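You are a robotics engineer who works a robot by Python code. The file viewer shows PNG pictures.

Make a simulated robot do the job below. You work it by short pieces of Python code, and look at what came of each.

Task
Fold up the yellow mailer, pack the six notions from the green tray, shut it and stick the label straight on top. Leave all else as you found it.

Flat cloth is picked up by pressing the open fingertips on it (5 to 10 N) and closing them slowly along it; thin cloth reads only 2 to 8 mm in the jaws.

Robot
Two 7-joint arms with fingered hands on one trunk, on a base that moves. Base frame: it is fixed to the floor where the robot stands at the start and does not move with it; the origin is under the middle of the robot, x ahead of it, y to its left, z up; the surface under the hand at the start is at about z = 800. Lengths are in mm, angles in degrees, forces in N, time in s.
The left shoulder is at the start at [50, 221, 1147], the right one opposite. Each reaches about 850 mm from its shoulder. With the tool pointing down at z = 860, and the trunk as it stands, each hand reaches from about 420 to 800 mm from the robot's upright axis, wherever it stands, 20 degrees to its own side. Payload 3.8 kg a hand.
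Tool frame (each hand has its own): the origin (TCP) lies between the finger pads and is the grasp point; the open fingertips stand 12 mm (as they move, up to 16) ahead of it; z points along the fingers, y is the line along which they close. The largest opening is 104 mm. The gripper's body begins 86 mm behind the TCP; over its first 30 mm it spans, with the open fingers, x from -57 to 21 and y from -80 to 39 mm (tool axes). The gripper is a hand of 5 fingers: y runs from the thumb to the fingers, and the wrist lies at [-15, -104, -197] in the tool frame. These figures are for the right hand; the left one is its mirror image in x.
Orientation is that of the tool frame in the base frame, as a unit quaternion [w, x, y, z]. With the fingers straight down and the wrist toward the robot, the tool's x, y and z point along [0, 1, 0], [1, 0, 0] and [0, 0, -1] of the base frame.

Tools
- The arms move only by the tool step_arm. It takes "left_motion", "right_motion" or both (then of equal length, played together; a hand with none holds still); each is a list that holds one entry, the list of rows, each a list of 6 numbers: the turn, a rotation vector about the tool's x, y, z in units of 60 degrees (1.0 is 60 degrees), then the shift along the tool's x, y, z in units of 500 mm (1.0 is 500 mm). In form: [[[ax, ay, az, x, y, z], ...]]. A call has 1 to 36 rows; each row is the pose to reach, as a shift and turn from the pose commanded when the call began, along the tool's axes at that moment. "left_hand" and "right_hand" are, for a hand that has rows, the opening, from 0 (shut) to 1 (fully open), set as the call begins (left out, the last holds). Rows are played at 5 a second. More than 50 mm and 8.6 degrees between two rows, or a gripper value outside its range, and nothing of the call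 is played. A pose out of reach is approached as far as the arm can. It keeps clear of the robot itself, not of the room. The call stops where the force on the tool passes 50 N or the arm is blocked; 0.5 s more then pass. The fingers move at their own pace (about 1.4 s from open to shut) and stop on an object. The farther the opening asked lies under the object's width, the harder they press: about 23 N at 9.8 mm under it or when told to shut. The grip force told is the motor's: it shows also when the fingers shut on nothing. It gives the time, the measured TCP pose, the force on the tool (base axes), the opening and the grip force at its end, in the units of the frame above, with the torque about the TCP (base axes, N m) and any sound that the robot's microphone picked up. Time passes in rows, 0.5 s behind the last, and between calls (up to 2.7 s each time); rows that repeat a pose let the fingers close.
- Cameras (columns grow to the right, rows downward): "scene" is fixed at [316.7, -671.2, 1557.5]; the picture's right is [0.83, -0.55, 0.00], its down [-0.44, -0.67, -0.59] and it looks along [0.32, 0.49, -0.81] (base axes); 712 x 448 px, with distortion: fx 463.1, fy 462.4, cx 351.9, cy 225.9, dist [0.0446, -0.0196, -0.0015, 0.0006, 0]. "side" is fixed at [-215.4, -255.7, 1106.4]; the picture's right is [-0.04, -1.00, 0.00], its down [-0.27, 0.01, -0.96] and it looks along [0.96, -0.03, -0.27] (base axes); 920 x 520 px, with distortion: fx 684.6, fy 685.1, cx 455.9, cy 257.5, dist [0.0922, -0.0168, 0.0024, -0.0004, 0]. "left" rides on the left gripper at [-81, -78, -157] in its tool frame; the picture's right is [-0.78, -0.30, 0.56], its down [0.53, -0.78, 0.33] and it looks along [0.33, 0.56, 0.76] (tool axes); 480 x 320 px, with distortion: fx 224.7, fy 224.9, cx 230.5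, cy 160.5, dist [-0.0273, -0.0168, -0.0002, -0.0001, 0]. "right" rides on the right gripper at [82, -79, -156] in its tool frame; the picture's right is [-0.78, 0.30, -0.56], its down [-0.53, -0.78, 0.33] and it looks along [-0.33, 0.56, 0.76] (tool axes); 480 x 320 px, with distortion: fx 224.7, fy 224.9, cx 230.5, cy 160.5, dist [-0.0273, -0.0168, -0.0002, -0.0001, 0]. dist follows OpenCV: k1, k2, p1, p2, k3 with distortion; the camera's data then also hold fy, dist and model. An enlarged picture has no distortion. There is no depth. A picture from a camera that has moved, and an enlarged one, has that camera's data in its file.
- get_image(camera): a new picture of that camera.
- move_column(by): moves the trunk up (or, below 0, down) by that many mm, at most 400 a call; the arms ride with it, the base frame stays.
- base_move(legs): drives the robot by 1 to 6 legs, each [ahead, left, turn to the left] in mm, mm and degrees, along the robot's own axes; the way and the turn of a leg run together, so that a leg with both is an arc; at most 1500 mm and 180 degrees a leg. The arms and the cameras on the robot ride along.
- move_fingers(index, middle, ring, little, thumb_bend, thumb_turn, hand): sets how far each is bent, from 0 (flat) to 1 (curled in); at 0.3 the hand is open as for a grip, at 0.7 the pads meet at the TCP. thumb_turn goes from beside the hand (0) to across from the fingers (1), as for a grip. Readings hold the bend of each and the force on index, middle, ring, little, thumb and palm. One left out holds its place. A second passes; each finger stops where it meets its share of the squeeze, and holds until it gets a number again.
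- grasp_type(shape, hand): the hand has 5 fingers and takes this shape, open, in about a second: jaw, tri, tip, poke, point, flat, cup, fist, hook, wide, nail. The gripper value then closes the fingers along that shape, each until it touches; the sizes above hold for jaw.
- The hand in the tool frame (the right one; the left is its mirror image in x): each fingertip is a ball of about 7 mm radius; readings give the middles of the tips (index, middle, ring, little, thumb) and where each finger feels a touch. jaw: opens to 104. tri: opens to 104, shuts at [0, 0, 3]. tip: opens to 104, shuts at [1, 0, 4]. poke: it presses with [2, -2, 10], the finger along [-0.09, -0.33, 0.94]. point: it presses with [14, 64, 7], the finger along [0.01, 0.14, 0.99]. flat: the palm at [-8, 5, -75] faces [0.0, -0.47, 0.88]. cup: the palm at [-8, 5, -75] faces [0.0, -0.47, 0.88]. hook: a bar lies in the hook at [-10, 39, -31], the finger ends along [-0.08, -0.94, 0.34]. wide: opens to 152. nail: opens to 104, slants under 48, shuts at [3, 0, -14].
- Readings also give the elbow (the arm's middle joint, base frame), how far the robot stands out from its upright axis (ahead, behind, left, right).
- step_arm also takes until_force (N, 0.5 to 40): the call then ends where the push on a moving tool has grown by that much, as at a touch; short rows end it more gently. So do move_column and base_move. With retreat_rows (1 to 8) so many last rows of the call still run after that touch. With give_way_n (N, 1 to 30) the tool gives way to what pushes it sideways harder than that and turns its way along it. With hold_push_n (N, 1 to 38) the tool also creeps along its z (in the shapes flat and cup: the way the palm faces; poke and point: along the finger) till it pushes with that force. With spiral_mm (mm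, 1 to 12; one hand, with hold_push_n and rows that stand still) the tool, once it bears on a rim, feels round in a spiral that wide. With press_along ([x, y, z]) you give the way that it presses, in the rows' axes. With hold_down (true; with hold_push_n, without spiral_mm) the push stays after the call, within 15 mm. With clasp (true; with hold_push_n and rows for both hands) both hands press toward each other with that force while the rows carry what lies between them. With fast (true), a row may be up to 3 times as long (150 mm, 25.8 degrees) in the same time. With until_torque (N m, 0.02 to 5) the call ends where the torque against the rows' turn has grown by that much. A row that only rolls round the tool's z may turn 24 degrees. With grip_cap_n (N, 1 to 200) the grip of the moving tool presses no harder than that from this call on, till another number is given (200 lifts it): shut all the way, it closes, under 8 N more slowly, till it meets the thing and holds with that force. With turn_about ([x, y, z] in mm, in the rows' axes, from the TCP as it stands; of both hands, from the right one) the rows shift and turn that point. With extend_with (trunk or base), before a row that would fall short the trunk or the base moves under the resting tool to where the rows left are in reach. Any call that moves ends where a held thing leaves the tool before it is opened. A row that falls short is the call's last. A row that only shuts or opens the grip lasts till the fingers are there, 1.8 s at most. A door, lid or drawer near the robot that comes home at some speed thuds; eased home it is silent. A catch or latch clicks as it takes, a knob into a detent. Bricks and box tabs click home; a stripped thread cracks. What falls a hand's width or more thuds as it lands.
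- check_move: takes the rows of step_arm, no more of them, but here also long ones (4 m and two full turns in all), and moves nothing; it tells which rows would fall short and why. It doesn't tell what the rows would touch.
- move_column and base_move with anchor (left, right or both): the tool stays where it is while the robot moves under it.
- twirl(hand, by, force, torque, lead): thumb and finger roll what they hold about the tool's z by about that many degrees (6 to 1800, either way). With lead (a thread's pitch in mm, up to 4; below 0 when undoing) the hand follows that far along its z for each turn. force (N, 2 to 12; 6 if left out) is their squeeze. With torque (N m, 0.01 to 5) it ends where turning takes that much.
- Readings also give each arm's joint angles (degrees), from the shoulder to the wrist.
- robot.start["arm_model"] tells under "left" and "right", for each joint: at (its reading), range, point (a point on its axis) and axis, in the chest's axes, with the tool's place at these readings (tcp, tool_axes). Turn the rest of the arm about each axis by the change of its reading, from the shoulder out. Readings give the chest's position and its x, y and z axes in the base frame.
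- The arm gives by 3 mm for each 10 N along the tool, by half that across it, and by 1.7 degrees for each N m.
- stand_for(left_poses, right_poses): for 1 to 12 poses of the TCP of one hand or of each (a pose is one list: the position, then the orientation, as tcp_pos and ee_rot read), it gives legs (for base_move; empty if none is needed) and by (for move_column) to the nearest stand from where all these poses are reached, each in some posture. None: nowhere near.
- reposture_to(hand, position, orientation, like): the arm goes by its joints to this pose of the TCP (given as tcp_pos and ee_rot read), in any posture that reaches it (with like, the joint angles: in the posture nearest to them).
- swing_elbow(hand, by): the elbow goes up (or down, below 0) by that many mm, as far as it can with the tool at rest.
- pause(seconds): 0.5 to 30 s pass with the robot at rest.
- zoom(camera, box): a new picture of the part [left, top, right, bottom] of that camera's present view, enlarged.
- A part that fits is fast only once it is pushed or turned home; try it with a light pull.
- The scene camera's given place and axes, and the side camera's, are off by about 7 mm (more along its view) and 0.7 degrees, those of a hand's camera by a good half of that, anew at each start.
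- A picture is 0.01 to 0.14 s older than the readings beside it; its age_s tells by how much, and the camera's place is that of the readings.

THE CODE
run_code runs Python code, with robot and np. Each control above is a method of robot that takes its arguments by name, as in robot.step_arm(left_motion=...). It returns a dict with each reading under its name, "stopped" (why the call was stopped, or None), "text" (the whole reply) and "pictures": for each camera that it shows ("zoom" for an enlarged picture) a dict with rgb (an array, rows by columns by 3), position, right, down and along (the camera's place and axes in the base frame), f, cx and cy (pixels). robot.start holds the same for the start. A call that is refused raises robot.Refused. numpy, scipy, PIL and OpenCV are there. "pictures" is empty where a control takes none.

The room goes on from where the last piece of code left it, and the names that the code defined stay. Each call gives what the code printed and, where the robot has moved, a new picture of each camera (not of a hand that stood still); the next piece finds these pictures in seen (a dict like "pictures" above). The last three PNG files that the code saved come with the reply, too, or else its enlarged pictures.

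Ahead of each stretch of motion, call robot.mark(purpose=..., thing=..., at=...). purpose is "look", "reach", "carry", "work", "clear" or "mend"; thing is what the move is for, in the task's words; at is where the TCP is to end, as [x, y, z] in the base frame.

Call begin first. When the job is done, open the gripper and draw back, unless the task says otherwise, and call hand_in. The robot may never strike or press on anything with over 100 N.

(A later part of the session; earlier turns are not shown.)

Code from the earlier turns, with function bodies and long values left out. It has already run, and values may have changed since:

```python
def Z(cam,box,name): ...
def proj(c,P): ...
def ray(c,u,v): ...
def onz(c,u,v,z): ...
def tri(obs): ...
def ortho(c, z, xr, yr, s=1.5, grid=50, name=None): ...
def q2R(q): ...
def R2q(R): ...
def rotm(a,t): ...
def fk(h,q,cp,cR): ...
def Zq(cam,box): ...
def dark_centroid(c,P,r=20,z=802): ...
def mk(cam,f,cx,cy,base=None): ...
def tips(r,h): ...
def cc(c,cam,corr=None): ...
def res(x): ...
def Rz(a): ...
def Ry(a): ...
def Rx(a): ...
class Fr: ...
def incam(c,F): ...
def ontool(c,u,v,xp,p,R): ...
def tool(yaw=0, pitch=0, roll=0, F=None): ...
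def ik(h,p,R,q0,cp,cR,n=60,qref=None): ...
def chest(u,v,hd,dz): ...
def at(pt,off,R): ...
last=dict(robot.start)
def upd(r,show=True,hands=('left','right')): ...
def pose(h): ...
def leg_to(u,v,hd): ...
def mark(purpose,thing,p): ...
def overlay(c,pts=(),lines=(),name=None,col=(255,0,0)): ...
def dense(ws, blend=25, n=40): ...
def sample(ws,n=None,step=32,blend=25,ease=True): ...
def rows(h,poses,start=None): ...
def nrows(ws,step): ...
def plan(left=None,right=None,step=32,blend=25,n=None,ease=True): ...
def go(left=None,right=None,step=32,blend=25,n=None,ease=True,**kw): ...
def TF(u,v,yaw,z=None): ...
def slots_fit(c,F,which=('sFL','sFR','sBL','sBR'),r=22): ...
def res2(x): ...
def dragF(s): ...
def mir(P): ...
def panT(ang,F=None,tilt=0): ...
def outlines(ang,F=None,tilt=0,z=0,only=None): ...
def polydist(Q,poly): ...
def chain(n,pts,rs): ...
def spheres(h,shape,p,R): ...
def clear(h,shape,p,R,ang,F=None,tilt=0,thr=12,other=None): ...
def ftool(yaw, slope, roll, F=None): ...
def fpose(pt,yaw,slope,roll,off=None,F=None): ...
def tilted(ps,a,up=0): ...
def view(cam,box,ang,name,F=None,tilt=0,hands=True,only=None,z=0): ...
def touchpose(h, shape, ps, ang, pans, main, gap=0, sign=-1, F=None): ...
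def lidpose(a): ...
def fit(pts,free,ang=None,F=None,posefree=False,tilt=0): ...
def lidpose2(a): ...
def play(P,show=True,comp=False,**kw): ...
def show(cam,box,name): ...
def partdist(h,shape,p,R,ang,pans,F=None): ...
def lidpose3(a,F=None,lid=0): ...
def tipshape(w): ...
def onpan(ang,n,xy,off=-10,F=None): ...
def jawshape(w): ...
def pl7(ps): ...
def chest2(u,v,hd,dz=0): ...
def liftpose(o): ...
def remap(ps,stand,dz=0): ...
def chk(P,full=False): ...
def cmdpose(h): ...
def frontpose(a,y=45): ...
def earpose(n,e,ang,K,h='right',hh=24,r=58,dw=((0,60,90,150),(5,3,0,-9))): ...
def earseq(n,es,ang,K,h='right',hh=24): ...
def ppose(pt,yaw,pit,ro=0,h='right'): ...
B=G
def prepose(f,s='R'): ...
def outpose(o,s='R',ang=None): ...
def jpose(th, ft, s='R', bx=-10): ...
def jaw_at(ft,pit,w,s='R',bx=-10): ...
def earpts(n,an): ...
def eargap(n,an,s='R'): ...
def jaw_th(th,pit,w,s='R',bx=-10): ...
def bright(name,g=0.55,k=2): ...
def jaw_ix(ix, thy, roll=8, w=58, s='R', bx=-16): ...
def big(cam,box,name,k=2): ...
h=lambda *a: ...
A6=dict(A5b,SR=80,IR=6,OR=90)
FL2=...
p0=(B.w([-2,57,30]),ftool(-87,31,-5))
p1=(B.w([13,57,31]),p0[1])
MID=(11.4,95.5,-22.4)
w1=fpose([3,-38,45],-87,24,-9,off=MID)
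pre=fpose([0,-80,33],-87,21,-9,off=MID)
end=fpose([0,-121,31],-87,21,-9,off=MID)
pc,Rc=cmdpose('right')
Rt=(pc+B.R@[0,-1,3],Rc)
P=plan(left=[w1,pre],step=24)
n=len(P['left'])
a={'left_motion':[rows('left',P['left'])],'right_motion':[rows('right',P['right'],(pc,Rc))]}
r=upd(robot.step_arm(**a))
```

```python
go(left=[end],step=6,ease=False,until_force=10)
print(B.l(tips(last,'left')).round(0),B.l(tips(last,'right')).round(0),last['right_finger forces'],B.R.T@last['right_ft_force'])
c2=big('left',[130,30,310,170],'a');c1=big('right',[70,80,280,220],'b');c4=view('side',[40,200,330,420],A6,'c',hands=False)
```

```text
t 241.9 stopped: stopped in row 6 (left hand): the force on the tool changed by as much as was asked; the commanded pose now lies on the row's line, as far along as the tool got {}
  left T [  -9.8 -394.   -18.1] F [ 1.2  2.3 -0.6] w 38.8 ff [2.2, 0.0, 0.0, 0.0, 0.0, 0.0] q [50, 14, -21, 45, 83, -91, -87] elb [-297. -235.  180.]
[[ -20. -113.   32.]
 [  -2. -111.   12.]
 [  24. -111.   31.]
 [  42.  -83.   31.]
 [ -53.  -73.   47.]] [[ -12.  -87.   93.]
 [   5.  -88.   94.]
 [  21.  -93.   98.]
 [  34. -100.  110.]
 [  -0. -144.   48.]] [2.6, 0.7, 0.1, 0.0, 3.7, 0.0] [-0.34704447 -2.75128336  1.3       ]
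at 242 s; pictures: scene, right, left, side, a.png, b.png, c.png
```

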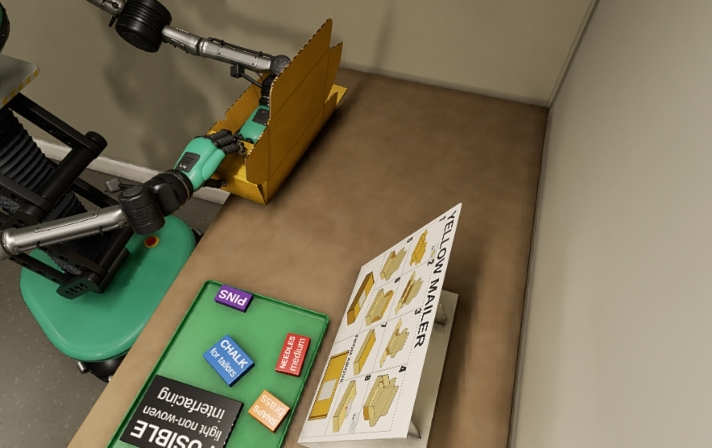

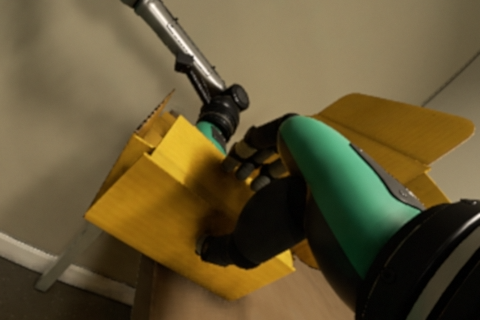

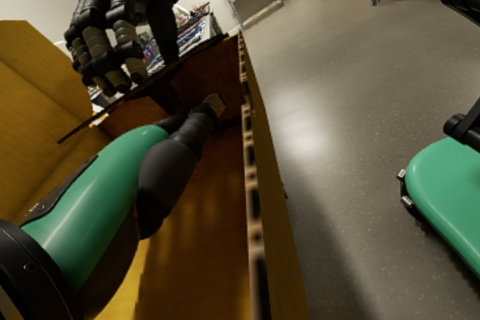

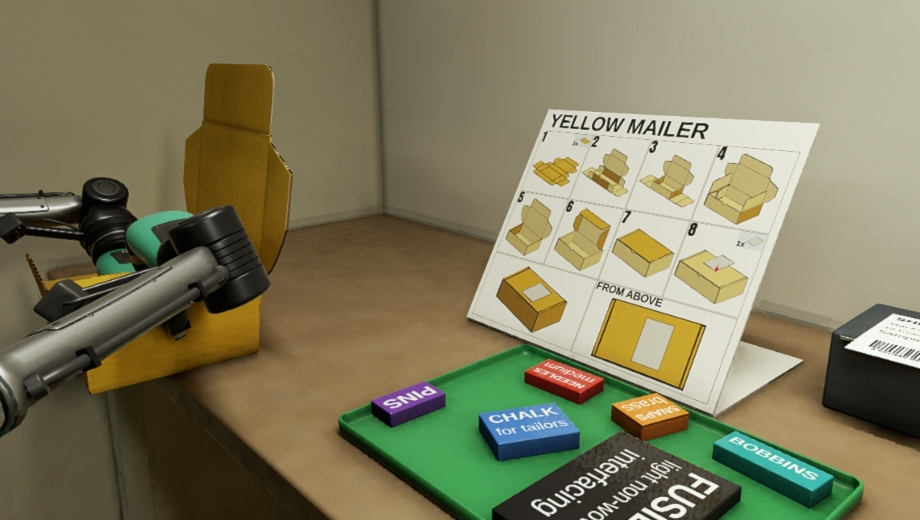

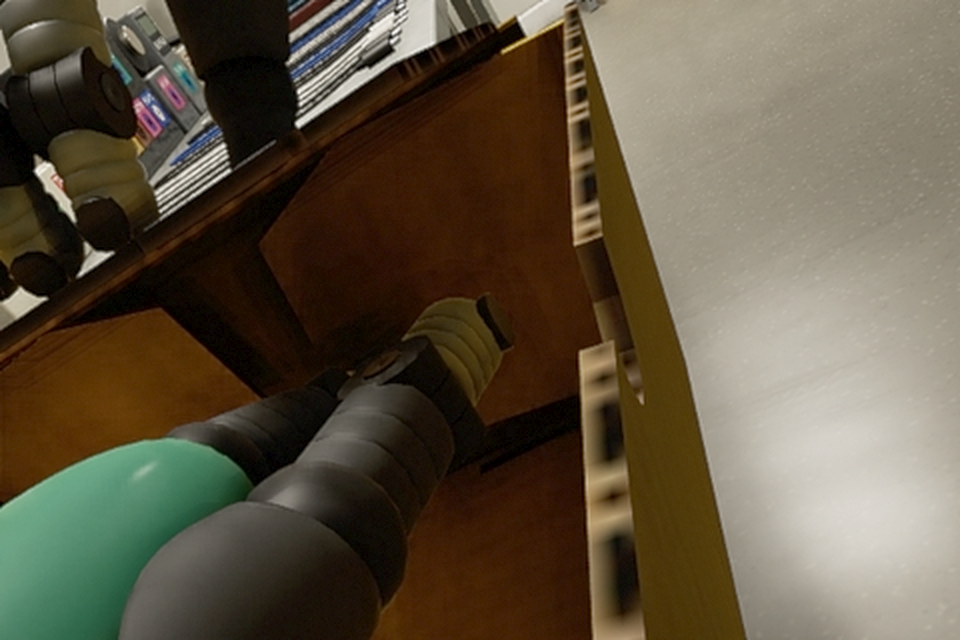

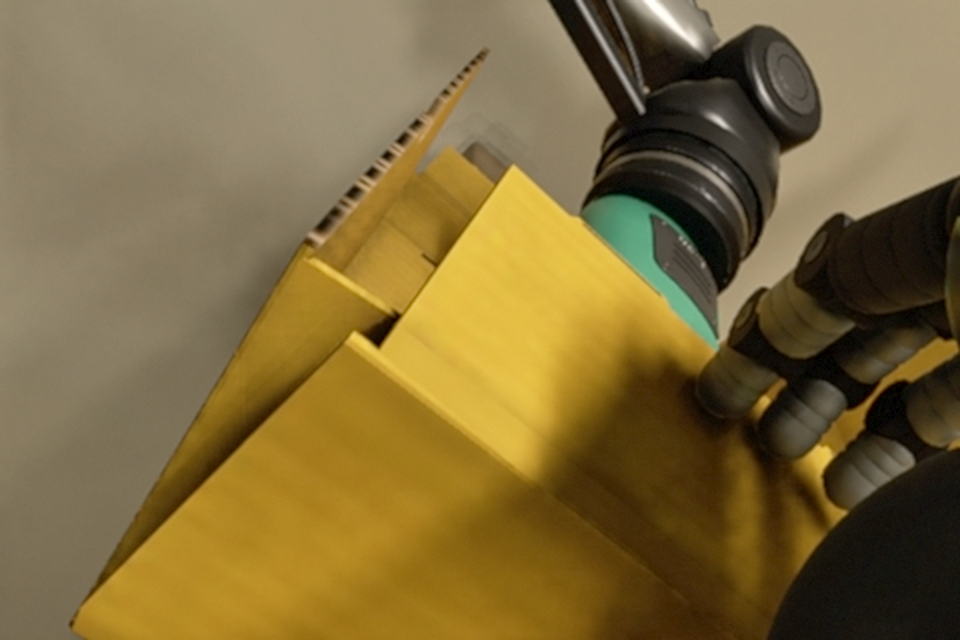

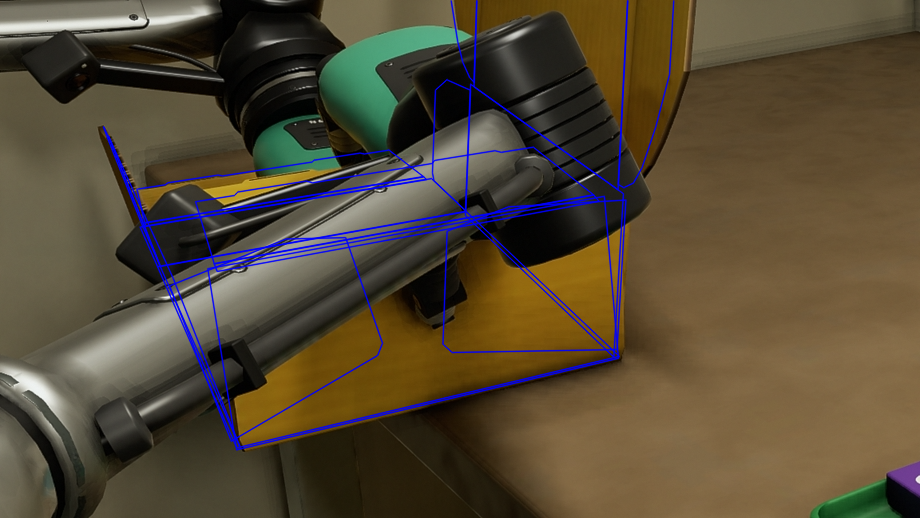

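```python
pts=[(c2,'FR',(-139.5,-201,0),h(260,243)),(c2,'FR',(-151,-176,0),h(322,152)),(c2,'BR',(139.5,-201,0),h(163,310)),(c2,'F',(-158,-125.5,-1.5),h(572,5)),
(c1,'OR',(-80,-208,-3),h(349,339)),(c1,'IR',(-73.3,-290.3,-3),h(513,166)),(c1,'F',(-158,-125.5,-3),h(307,243)),(c1,'F',(-158,125.5,-1.5),h(487,48)),(c1,'OR',(-80,-129,-3),h(73,625)),
(c4,'OR',(80,-129,-3),np.array([622,358])),(c4,'OR',(-80,-129,-3),np.array([242,450])),(c4,'Bk',(158.5,-125.5,-3),np.array([629,201]))]
A7,G=fit(pts,['F','Bk','FR','BR','OR','IR'],dict(A6,SR=80,FR=98,BR=98,OR=85),posefree=True)
overlay(c2,[],outlines(A7,G,z=0),'a');overlay(c1,[],outlines(A7,G,z=-3),'b')
TT=panT(A7,G)
for n,ps in [('FR',[(-83,-201),(-139.5,-201),(-151,-176),(-155,-125.5)]),('BR',[(83,-201),(139.5,-201),(151,-176),(155,-125.5)]),('IR',[(0,-215),(0,-290)]),('SR',[(0,-208)])]:
    print(n,[G.l(TT[n][0]@np.array([*p,-1.5])+TT[n][1]).round(1).tolist() for p in ps])
print(G.l(tips(last,'left')).round(0),G.l(tips(last,'right')).round(0))
c3=big('scene',[190,110,290,215],'c',k=1)
```

```text
{'Bk': 82.5, 'lid': 0.4, 'DR': 5, 'F': 80.9, 'FR': 87.7, 'BR': 87.0, 'SR': 80, 'IR': 15.0, 'OR': 77.3} res [-0.7, 0.7, 2.7, -0.4, 1.0, 0.6, -2.2, 0.7, 0.6, 0.3, 0.0, 0.0, 0.3, -3.0, -0.6, 0.4, -1.1, -0.8, 1.0, 1.1, 0.1, 1.3, 1.4, -3.9] [  21.7 -364.4    3. ] -6.4
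FR [[-6.0, -128.5, 13.4], [-14.9, -128.5, 69.2], [-41.4, -127.5, 76.6], [-91.9, -125.5, 72.6]]
BR [[5.6, -129.5, 11.3], [13.0, -129.5, 67.3], [39.3, -128.1, 75.5], [89.8, -125.5, 72.9]]
IR [[-0.0, -139.9, 78.3], [0.0, -65.6, 88.3]]
SR [[-0.0, -146.4, 75.6]]
[[ -22. -112.   32.]
 [  -3. -110.   12.]
 [  22. -111.   31.]
 [  41.  -82.   31.]
 [ -55.  -72.   47.]] [[ -13.  -86.   93.]
 [   3.  -87.   94.]
 [  20.  -92.   98.]
 [  33.  -99.  110.]
 [  -2. -144.   48.]]
at 242 s; pictures: a.png, b.png, c.png
```

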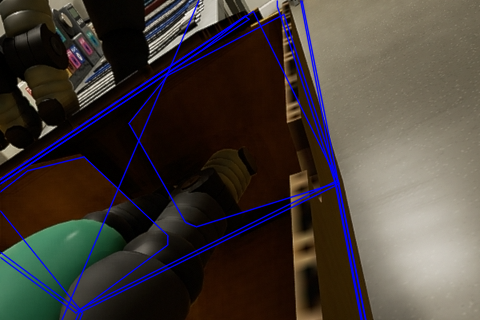

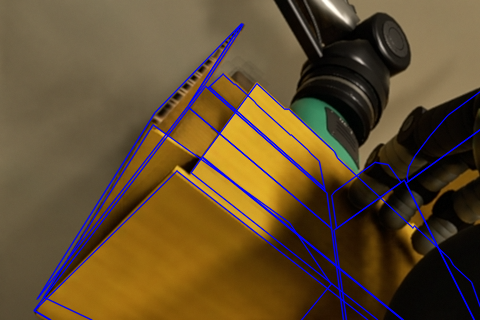

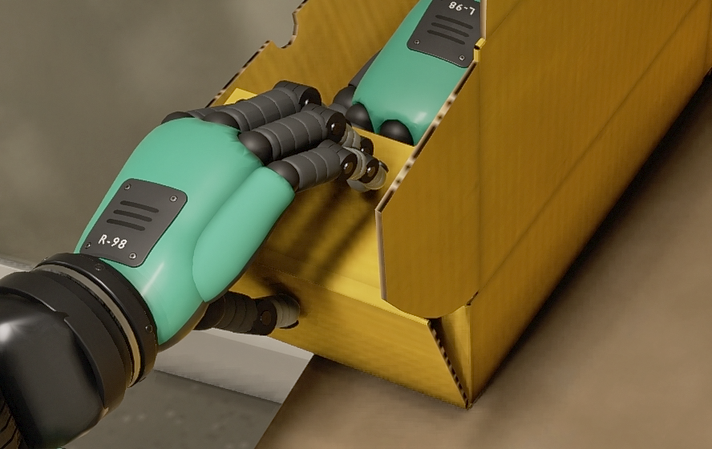

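```python
B=G
pl,Rl=cmdpose('left');pc,Rc=cmdpose('right')
Lt=(pl+B.R@[0,-5,0],Rl);Rt=(pc+B.R@[0,12,1],Rc)
mark('work','right side wall of the yellow mailer',Rt[0])
a={'left_motion':[rows('left',sample([(pl,Rl),Lt],n=4,ease=False),(pl,Rl))],'right_motion':[rows('right',sample([(pc,Rc),Rt],n=4,ease=False),(pc,Rc))]}
r=upd(robot.step_arm(**a,until_force=14))
print(B.l(tips(last,'left')).round(0),B.l(tips(last,'right')).round(0),last['right_finger forces'],B.R.T@last['right_ft_force'])
c2=big('left',[130,30,310,170],'a');c1=big('right',[70,80,280,220],'b');c3=big('scene',[190,110,290,215],'c',k=1)
```

```text
t 243.2 stopped: None {}
  left T [  -9.5 -396.4  -17.5] F [1.6 9.9 1.4] w 39.7 ff [8.8, 0.0, 1.0, 0.0, 0.0, 0.0] q [50, 14, -20, 45, 83, -91, -86] elb [-301. -232.  180.]
  right T [   5.6 -469.8   80.6] F [-2.6 -9.1  2.5] w 60.1 ff [1.9, 0.0, 0.0, 0.0, 9.0, 0.1] q [45, 25, -44, 79, 109, -50, -80] elb [-295. -846.  168.]
[[ -21. -115.   34.]
 [  -2. -113.   13.]
 [  22. -112.   31.]
 [  42.  -84.   32.]
 [ -54.  -74.   48.]] [[ -13.  -77.   94.]
 [   5.  -77.   97.]
 [  21.  -83.  101.]
 [  34.  -89.  113.]
 [  -2. -139.   48.]] [1.9, 0.0, 0.0, 0.0, 9.0, 0.1] [-1.62285126 -9.31377226  2.5       ]
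at 243 s; pictures: scene, right, side, a.png, b.png, c.png
```

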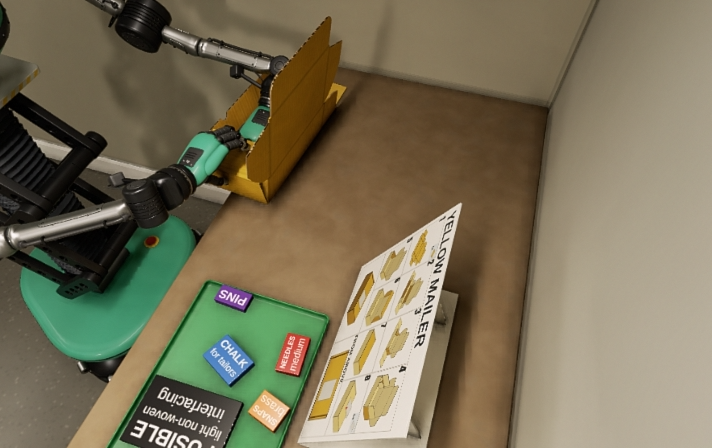

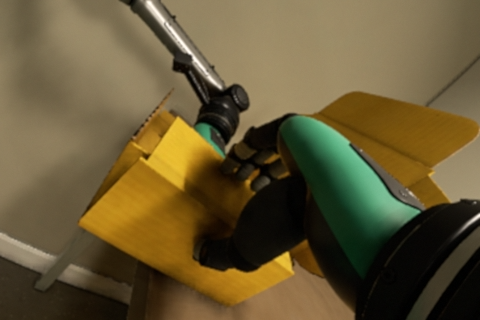

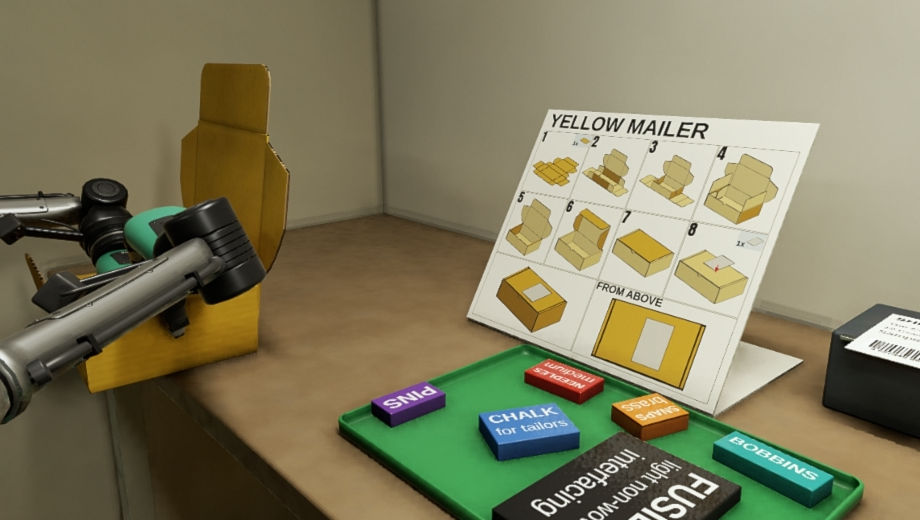

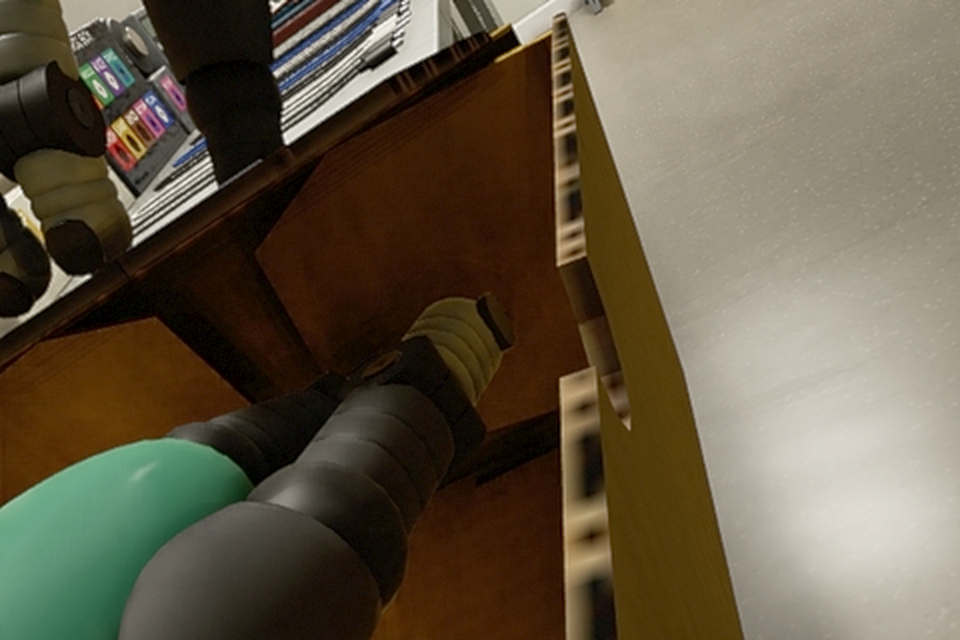

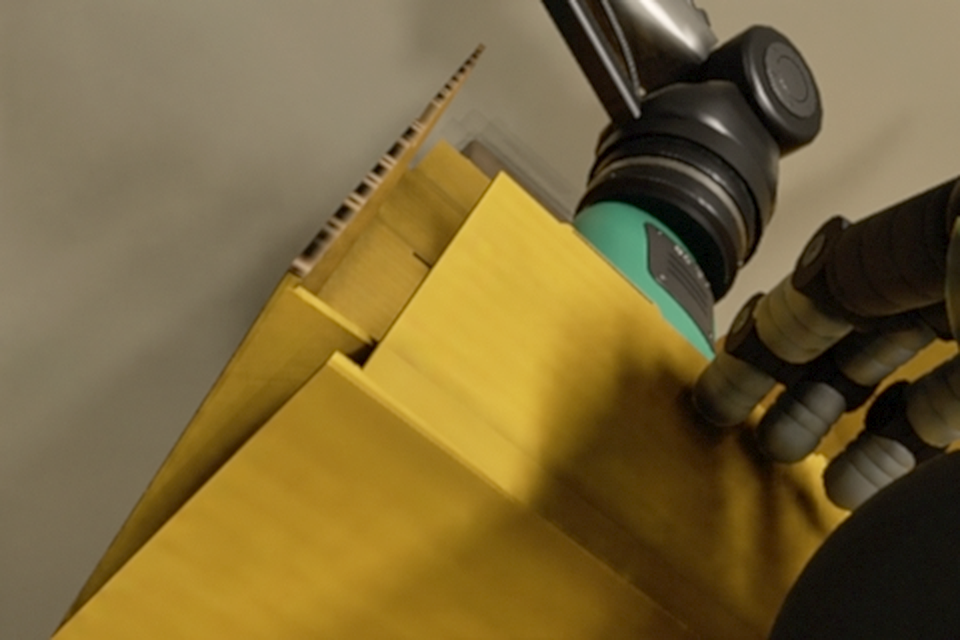

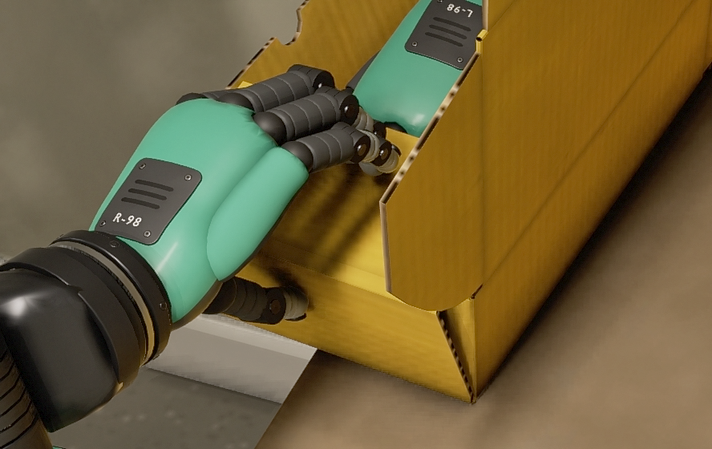

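```python
c5=big('right',[125,130,185,170],'a');c6=big('scene',[235,165,280,210],'b',k=1);c7=big('left',[150,30,260,110],'c')
```

```text
at 243 s; pictures: a.png, b.png, c.png
```

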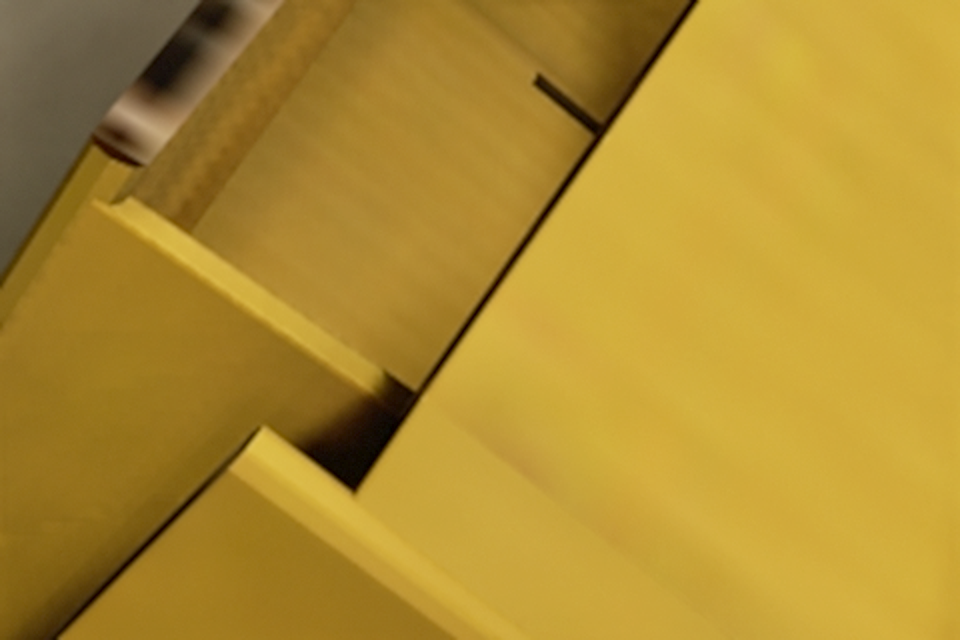

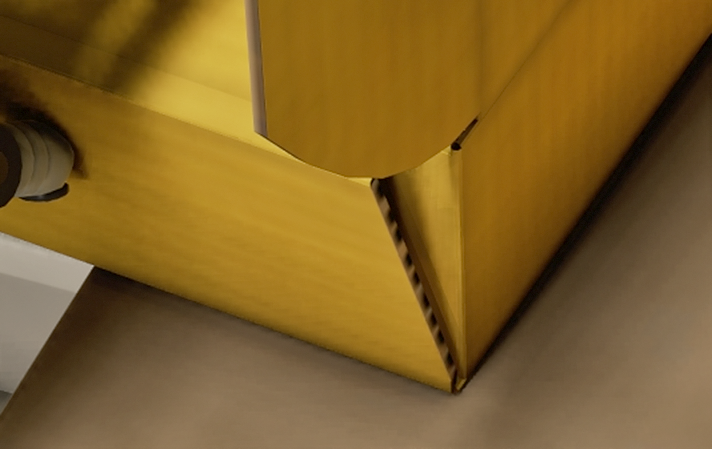

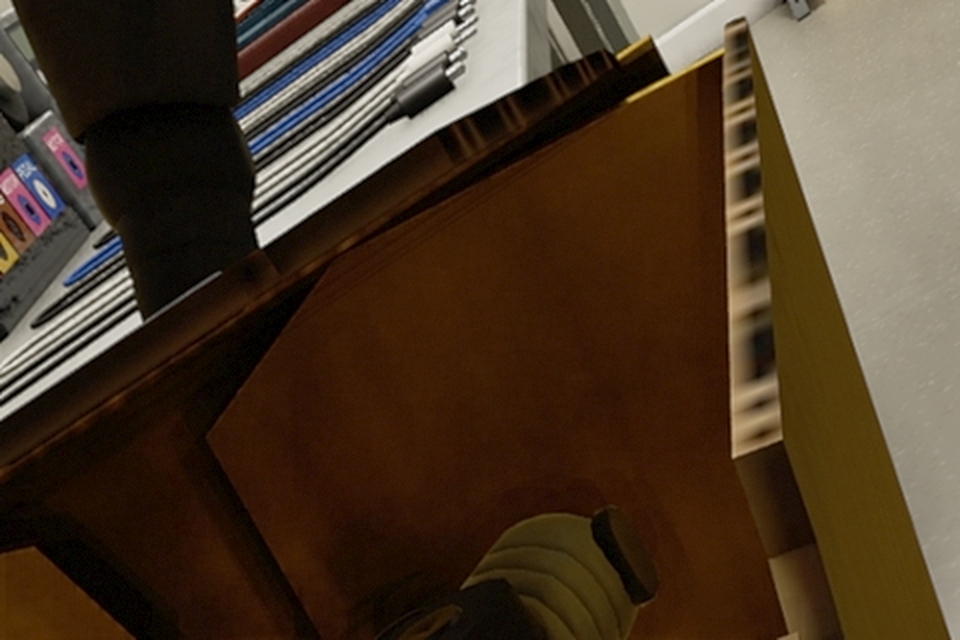

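```python
pts=[(c2,'FR',(-139.5,-201,0),h(254,253)),(c2,'FR',(-151,-176,0),h(322,155)),(c2,'BR',(139.5,-201,0),h(157,317)),(c2,'F',(-158,-125.5,-1.5),h(560,16)),(c7,'OR',(-80,-208,-1.5),h(650,36)),
(c1,'OR',(-80,-208,-3),h(329,363)),(c1,'IR',(-73.3,-290.3,-3),h(501,172)),(c1,'F',(-158,-125.5,-3),h(290,268)),(c1,'F',(-158,125.5,-1.5),h(484,45)),
(c5,'OR',(-80,-208,-3),h(228,468)),(c5,'F',(-158,-125.5,-3),h(92,138)),
(c6,'OR',(80,-129,-3),np.array([454,392])),(c6,'OR',(80,-208,-3),np.array([371,184])),(c6,'Bk',(158.5,-125.5,-3),np.array([462,148]))]
A7,G=fit(pts,['F','Bk','FR','BR','OR','IR'],dict(A7),posefree=True)
overlay(c2,[],outlines(A7,G,z=0),'a');overlay(c5,[],outlines(A7,G,z=-3),'b');overlay(c6,tips(last,'right'),outlines(A7,G,z=-3),'c')
def rep(A,G):
    TT=panT(A,G)
    for n,ps in [('FR',[(-83,-201),(-139.5,-201),(-151,-176),(-155,-125.5)]),('BR',[(83,-201),(139.5,-201),(151,-176),(155,-125.5)]),('IR',[(0,-215),(0,-290)]),('SR',[(0,-208)])]:
        print(n,[G.l(TT[n][0]@np.array([*p,-1.5])+TT[n][1]).round(1).tolist() for p in ps])
    print(G.l(tips(last,'left')).round(0).tolist(),G.l(tips(last,'right')).round(0).tolist())
rep(A7,G)
```

```text
{'Bk': 82.3, 'lid': 0.4, 'DR': 5, 'F': 82.6, 'FR': 82.2, 'BR': 84.9, 'SR': 80, 'IR': 12.0, 'OR': 80.6} res [0.1, -0.1, 0.7, 0.9, -0.1, -0.0, -3.0, 0.1, -2.5, 0.8, 0.8, -1.2, -0.7, -0.7, 0.4, -2.0, -2.5, 0.2, 1.1, -1.1, 0.7, -2.3, -0.0, 1.3, -2.0, 1.8, -0.2, 0.2] [  20.9 -360.7    3. ] -5.6
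FR [[-6.2, -135.7, 11.1], [-13.5, -135.7, 67.1], [-39.5, -132.4, 75.4], [-89.7, -125.5, 72.9]]
BR [[5.9, -132.2, 11.5], [13.4, -132.2, 67.5], [39.7, -130.0, 75.6], [90.0, -125.5, 72.8]]
IR [[0.0, -135.3, 78.8], [-0.0, -60.9, 88.4]]
SR [[0.0, -141.9, 76.4]]
[[-21.0, -118.0, 34.0], [-3.0, -116.0, 13.0], [22.0, -116.0, 31.0], [42.0, -88.0, 32.0], [-54.0, -76.0, 48.0]] [[-13.0, -81.0, 94.0], [5.0, -81.0, 97.0], [21.0, -87.0, 101.0], [34.0, -93.0, 113.0], [-2.0, -142.0, 48.0]]
at 243 s; pictures: a.png, b.png, c.png
```

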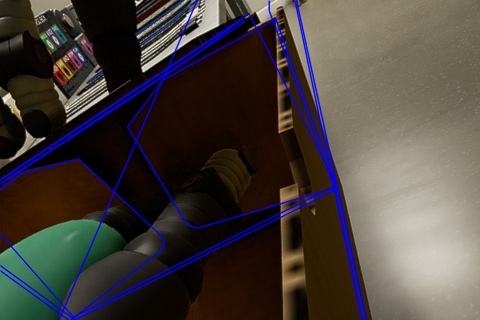

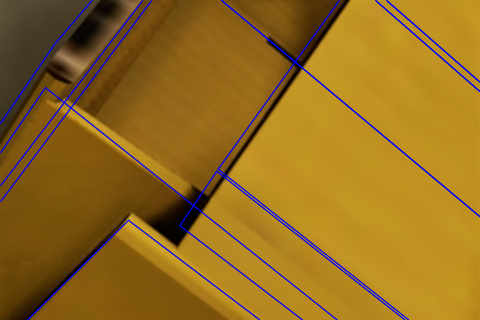

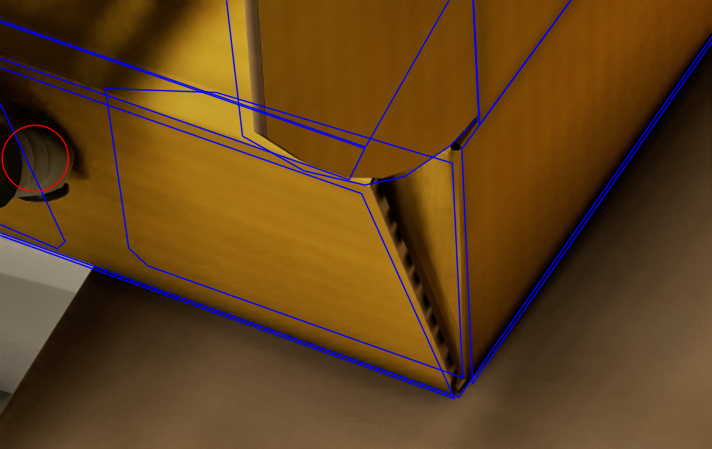

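```python
B=G
pc,Rc=cmdpose('right');Rt=(pc+B.R@[0,8,3],Rc)
mark('work','right side wall of the yellow mailer',Rt[0])
go(right=[Rt],comp=True,n=3,ease=False)
print(B.l(tips(last,'left')).round(0).tolist(),B.l(tips(last,'right')).round(0).tolist(),last['left_finger forces'],B.R.T@last['left_ft_force'])
c5=big('right',[115,130,175,175],'a');c6=big('scene',[235,165,280,210],'b',k=1);c2=big('left',[130,30,310,170],'c')
```

```text
t 244.3 stopped: None {}
  right T [   7.2 -464.1   82. ] F [ -3.  -13.    2.5] w 60.1 ff [0.9, 0.0, 0.0, 0.1, 11.7, 0.0] q [46, 25, -44, 78, 108, -49, -79] elb [-296. -843.  171.]
[[-21.0, -117.0, 33.0], [-3.0, -116.0, 13.0], [22.0, -116.0, 31.0], [42.0, -88.0, 32.0], [-54.0, -77.0, 48.0]] [[-11.0, -76.0, 95.0], [6.0, -75.0, 98.0], [22.0, -81.0, 102.0], [35.0, -88.0, 115.0], [-0.0, -138.0, 49.0]] [8.5, 0.0, 3.0, 0.0, 0.1, 0.0] [ 0.84075623 11.70355198  0.        ]
at 244 s; pictures: scene, right, side, a.png, b.png, c.png
```

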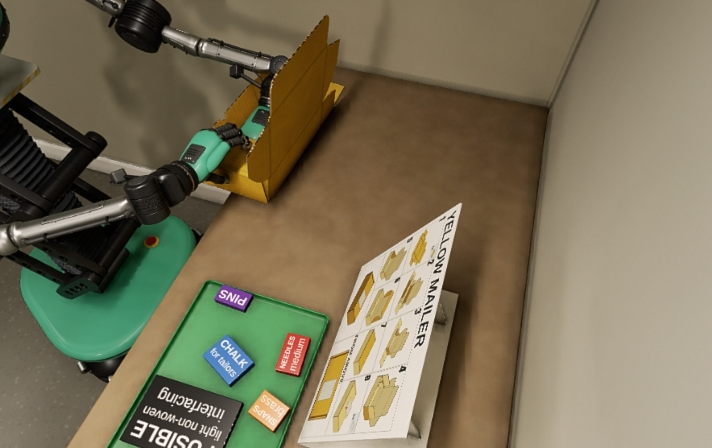

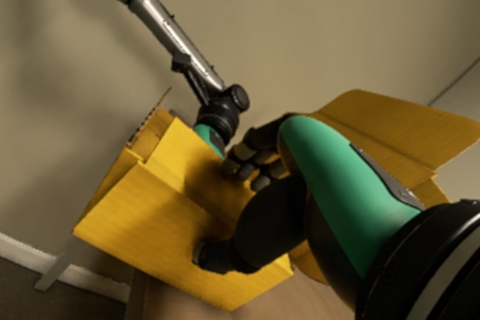

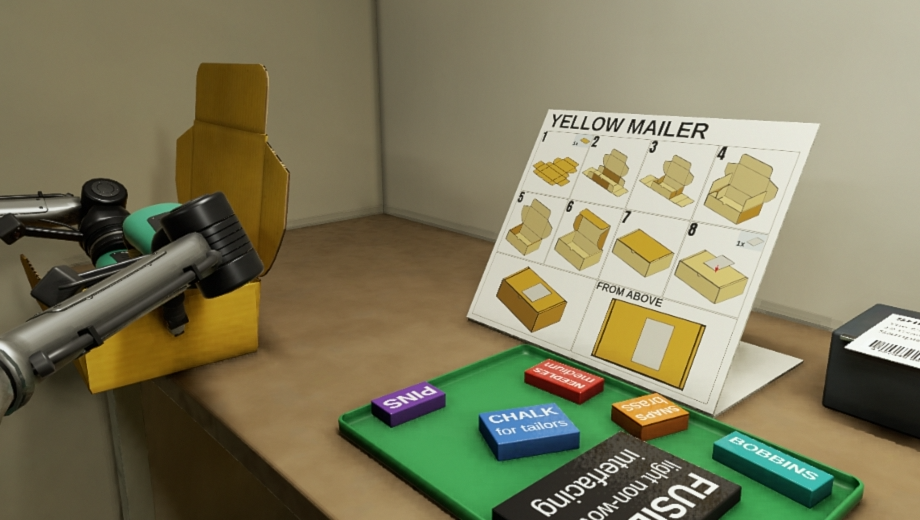

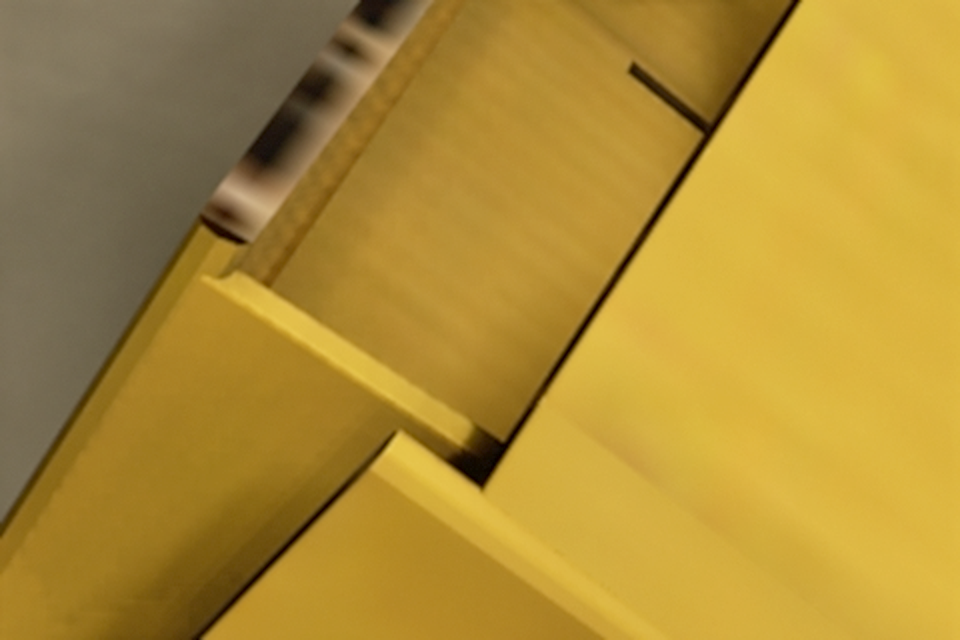

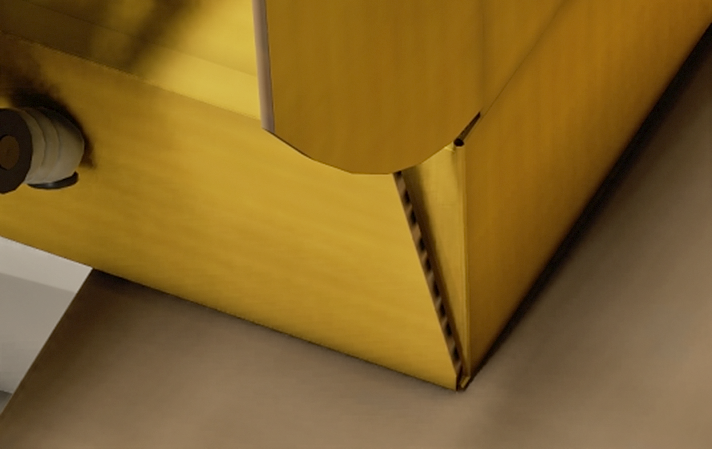

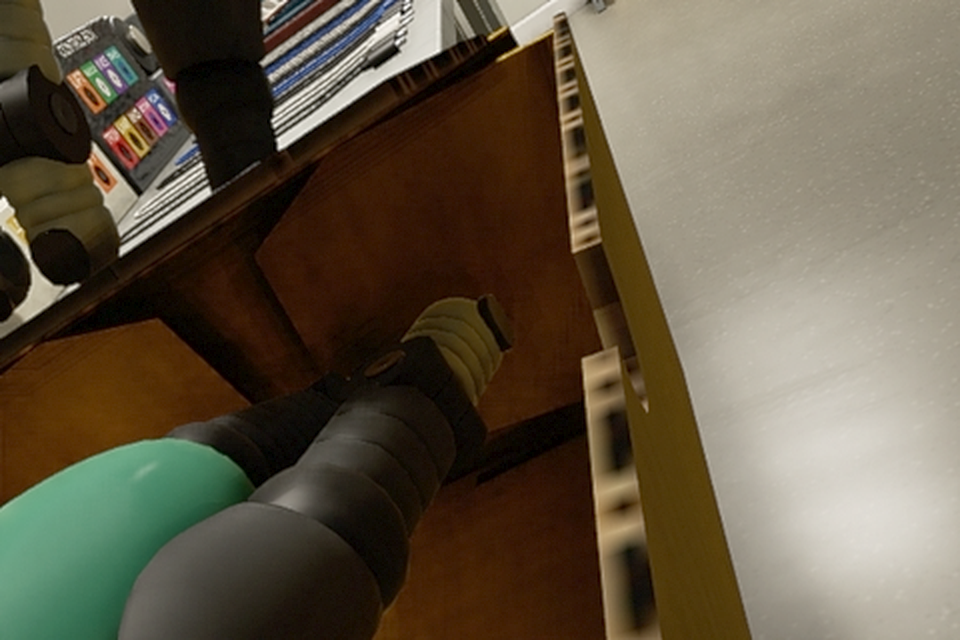

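```python
def about(pR,pt,axis,deg,shift=(0,0,0)):
    Q=rotm(np.array(axis,float),np.radians(deg));return (pt+Q@(pR[0]-pt)+np.array(shift,float),Q@pR[1])
th=tips(last,'right')[4];pc=cmdpose('right');thc=th+pc[0]-pose('right')[0]
for d in(0,-9,-24,-36):
    q=about(pose('right'),th,B.R[:,0],d);ix=q[0]+q[1]@np.array(last['right_fingertips'][0])
    print(d,B.l(ix).round(0),clear('right',jawshape(60),*q,dict(A7,OR=89,IR=12-d*1.2),thr=14,other=('left',FL2,*pose('left'))))
Rt=about(pc,thc,B.R[:,0],-10)
mark('work','right side wall of the yellow mailer',Rt[0])
go(right=[Rt],comp=True,n=3,ease=False)
print(B.l(tips(last,'left')).round(0).tolist(),B.l(tips(last,'right')).round(0).tolist(),last['left_finger forces'],B.R.T@last['left_ft_force'])
c5=big('right',[100,100,220,180],'a');c2=big('left',[130,30,310,170],'c')
```

```text
0 [-11. -76.  95.] {'FR': (1.0, 'thumb'), 'BR': (4.2, 'thumb'), 'OR': (-7.7, 'thumb'), 'SR': (3.8, 'thumb'), 'IR': (10.1, 'thumb'), 'HAND': (16.2, 'thumb', 'index')}
-9 [-11. -70.  85.] {'FR': (0.1, 'thumb'), 'BR': (4.0, 'thumb'), 'OR': (-8.0, 'thumb'), 'SR': (0.8, 'thumb'), 'IR': (7.0, 'thumb'), 'HAND': (12.0, 'index', 'middle')}
-24 [-11. -63.  66.] {'FR': (-0.5, 'thumb'), 'BR': (3.7, 'thumb'), 'OR': (-8.8, 'thumb'), 'SR': (-5.9, 'thumb'), 'IR': (0.1, 'thumb'), 'HAND': (-6.3, 'middle', 'middle')}
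-36 [-11. -61.  50.] {'FR': (0.0, 'thumb'), 'BR': (3.5, 'thumb'), 'OR': (-11.6, 'thumb'), 'SR': (-11.0, 'thumb'), 'IR': (-6.0, 'thumb'), 'HAND': (-13.3, 'middle', 'middle')}
t 245.5 stopped: None {}
  right T [   7.6 -458.8   75.8] F [ -2.7 -12.5   4.2] w 60.5 ff [3.0, 0.0, 0.0, 0.0, 11.1, 0.0] q [52, 25, -51, 79, 99, -49, -67] elb [-274. -845.  191.]
[[-21.0, -117.0, 32.0], [-3.0, -116.0, 13.0], [22.0, -116.0, 29.0], [42.0, -88.0, 32.0], [-54.0, -77.0, 49.0]] [[-12.0, -69.0, 84.0], [6.0, -67.0, 87.0], [22.0, -72.0, 92.0], [35.0, -76.0, 105.0], [-1.0, -137.0, 49.0]] [10.9, 0.2, 0.0, 0.0, 0.1, 0.0] [ 2.42086739 10.64844595  0.5       ]
at 246 s; pictures: scene, right, side, a.png, c.png
```

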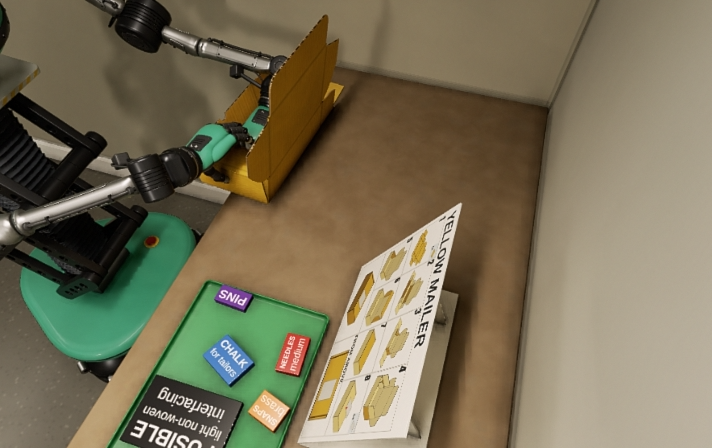

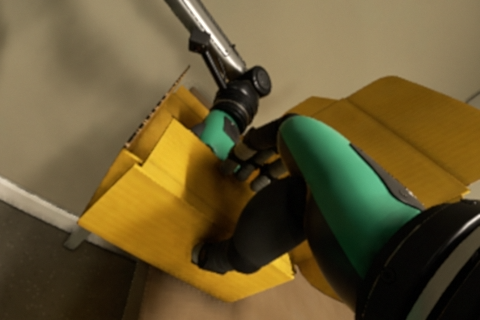

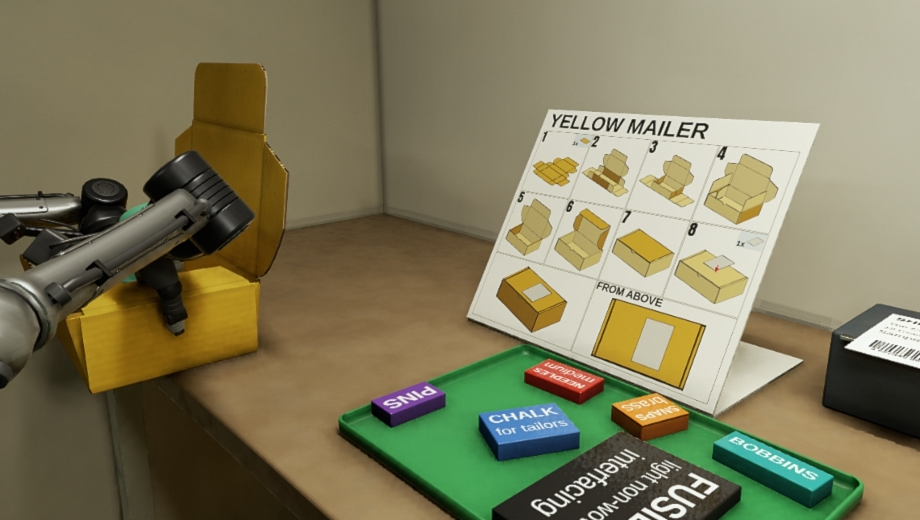

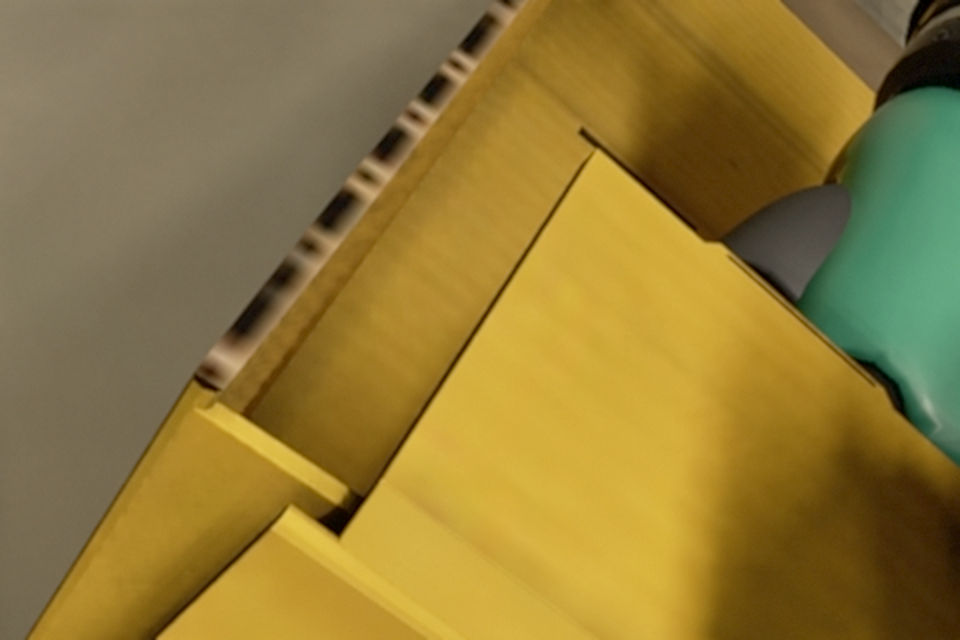

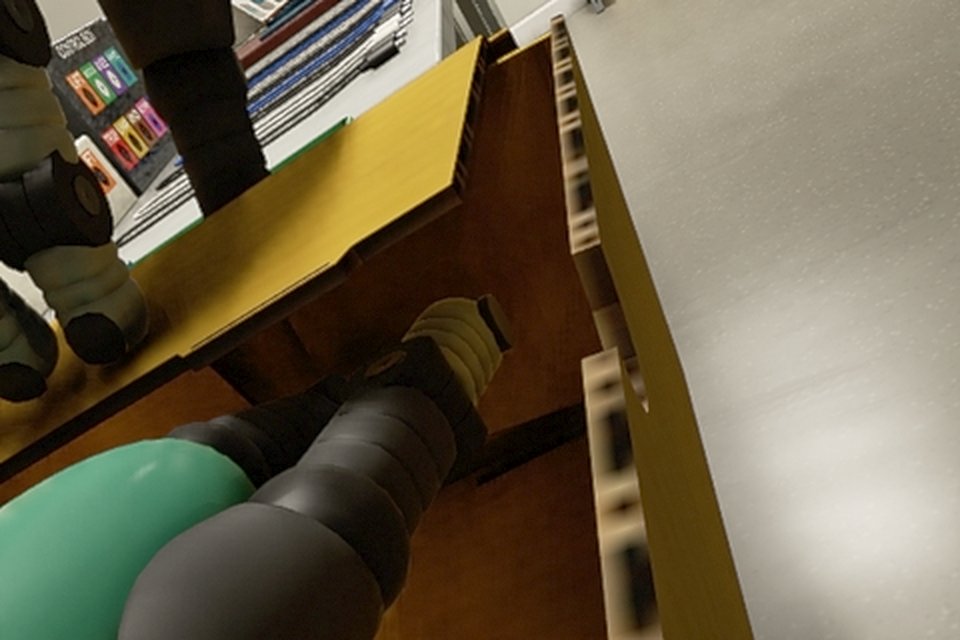

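```python
print(last['right_touch'])
pc=cmdpose('right');pl=cmdpose('left');th=tips(last,'right')[4]
thc=th+pc[0]-pose('right')[0]
d=lambda x,y,z:B.R@np.array([x,y,z],float)
Rs=[about(pc,thc,B.R[:,0],a,d(0,y,z)) for a,y,z in [(-1,-3,0),(-2,-6,0),(-3,-6.5,0),(-5,-6.5,0),(-8,-6.5,-1),(-12,-6.5,-2),(-16,-6.5,-3),(-19,-6.5,-4)]]
Ls=[(pl[0]+d(x,y,z),pl[1]) for x,y,z in [(0,3,0),(0,10,0),(1,28,1),(3,52,3),(6,78,4),(9,100,3),(12,112,-2),(12,114,-7)]]
for L,R_ in zip(Ls,Rs):
    ix=R_[0]+R_[1]@np.array(last['right_fingertips'][0]);q=B.l(ix);psi=90+np.degrees(np.arctan2(78-q[2],q[1]+122)+np.arcsin(8.5/np.hypot(78-q[2],q[1]+122)))
    print(q.round(0),round(psi),clear('left',FL2,*L,dict(A7,OR=89,FR=90,BR=90,SR=90,IR=psi-89),thr=10,other=('right',jawshape(60),*R_)))
```

```text
[[8.8, 33.7, 11.5], None, None, None, [0.8, -41.1, 4.1]]
[-11. -67.  78.] 98 {'base': (7.8, 'middle'), 'FR': (-2.2, 'middle'), 'BR': (1.8, 'ring'), 'OR': (0.4, 'middle'), 'IR': (-7.8, 'middle'), 'HAND': (6.3, 'middle', 'index')}
[-11. -69.  77.] 100 {'base': (7.8, 'middle'), 'FR': (4.1, 'middle'), 'BR': (6.6, 'middle'), 'OR': (7.4, 'middle'), 'IR': (-6.8, 'middle'), 'HAND': (9.2, 'middle', 'index')}
[-11. -69.  76.] 101 {'base': (8.8, 'middle'), 'IR': (-1.5, 'index'), 'HAND': (14.5, 'index', 'index')}
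[-11. -68.  74.] 104 {'IR': (4.0, 'index'), 'HAND': (19.4, 'index', 'index')}
[-11. -67.  69.] 108 {'HAND': (24.7, 'index', 'index')}
[-11. -65.  63.] 113 {}
[-11. -64.  57.] 118 {'base': (5.8, 'middle'), 'TABLE': (8.8, 'middle')}
[-11. -64.  52.] 122 {'base': (0.8, 'middle'), 'TABLE': (3.8, 'middle')}
at 246 s; pictures: none, as the robot has not moved
```

```python
Rs=[about(pc,thc,B.R[:,0],a,d(0,y,z)) for a,y,z in [(0,-3,1.5),(0,-5.5,3),(-1,-6,3),(-4,-6,3),(-8,-6,2),(-12,-6,1),(-16,-6,0),(-19,-6,-1)]]
Ls=[(pl[0]+d(x,y,z),pl[1]) for x,y,z in [(0,3,0),(0,10,-1),(1,28,0),(3,52,2),(6,78,3),(9,100,2),(12,112,-3),(12,114,-9)]]
mark('work','right side wall of the yellow mailer',Rs[-1][0])
r=upd(robot.step_arm(left_motion=[rows('left',Ls,pl)],right_motion=[rows('right',Rs,pc)]))
print(B.l(tips(last,'left')).round(0).tolist(),B.l(tips(last,'right')).round(0).tolist(),last['right_touch'])
c5=big('right',[60,80,260,240],'a');c2=big('left',[130,30,310,170],'c')
```

```text
t 247.7 stopped: stopped in row 7 (right hand): the held thing left the tool; the commanded pose is now the measured one {}
  left T [   4.1 -316.2  -15.1] F [-0.1 -0.1 -0.2] w 39.0 ff [0.1, 0.1, 0.1, 0.0, 0.1, 0.1] q [70, 13, -22, 7, 81, -95, -107] elb [-242. -234.  264.]
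  right T [   7.3 -454.4   69.2] F [ 0.  -0.1  1.2] w 56.9 ff [0.6, 1.0, 0.1, 0.0, 0.0, 0.1] q [60, 24, -59, 79, 90, -52, -55] elb [-251. -832.  214.]
[[-17.0, -37.0, 34.0], [2.0, -36.0, 14.0], [27.0, -36.0, 32.0], [47.0, -8.0, 34.0], [-48.0, 3.0, 51.0]] [[-13.0, -60.0, 74.0], [3.0, -58.0, 74.0], [20.0, -59.0, 81.0], [34.0, -60.0, 94.0], [-1.0, -129.0, 52.0]] [[7.0, 34.6, 9.5], [-6.4, 35.3, 12.4], None, None, None]
at 248 s; pictures: scene, right, left, side, a.png, c.png
```

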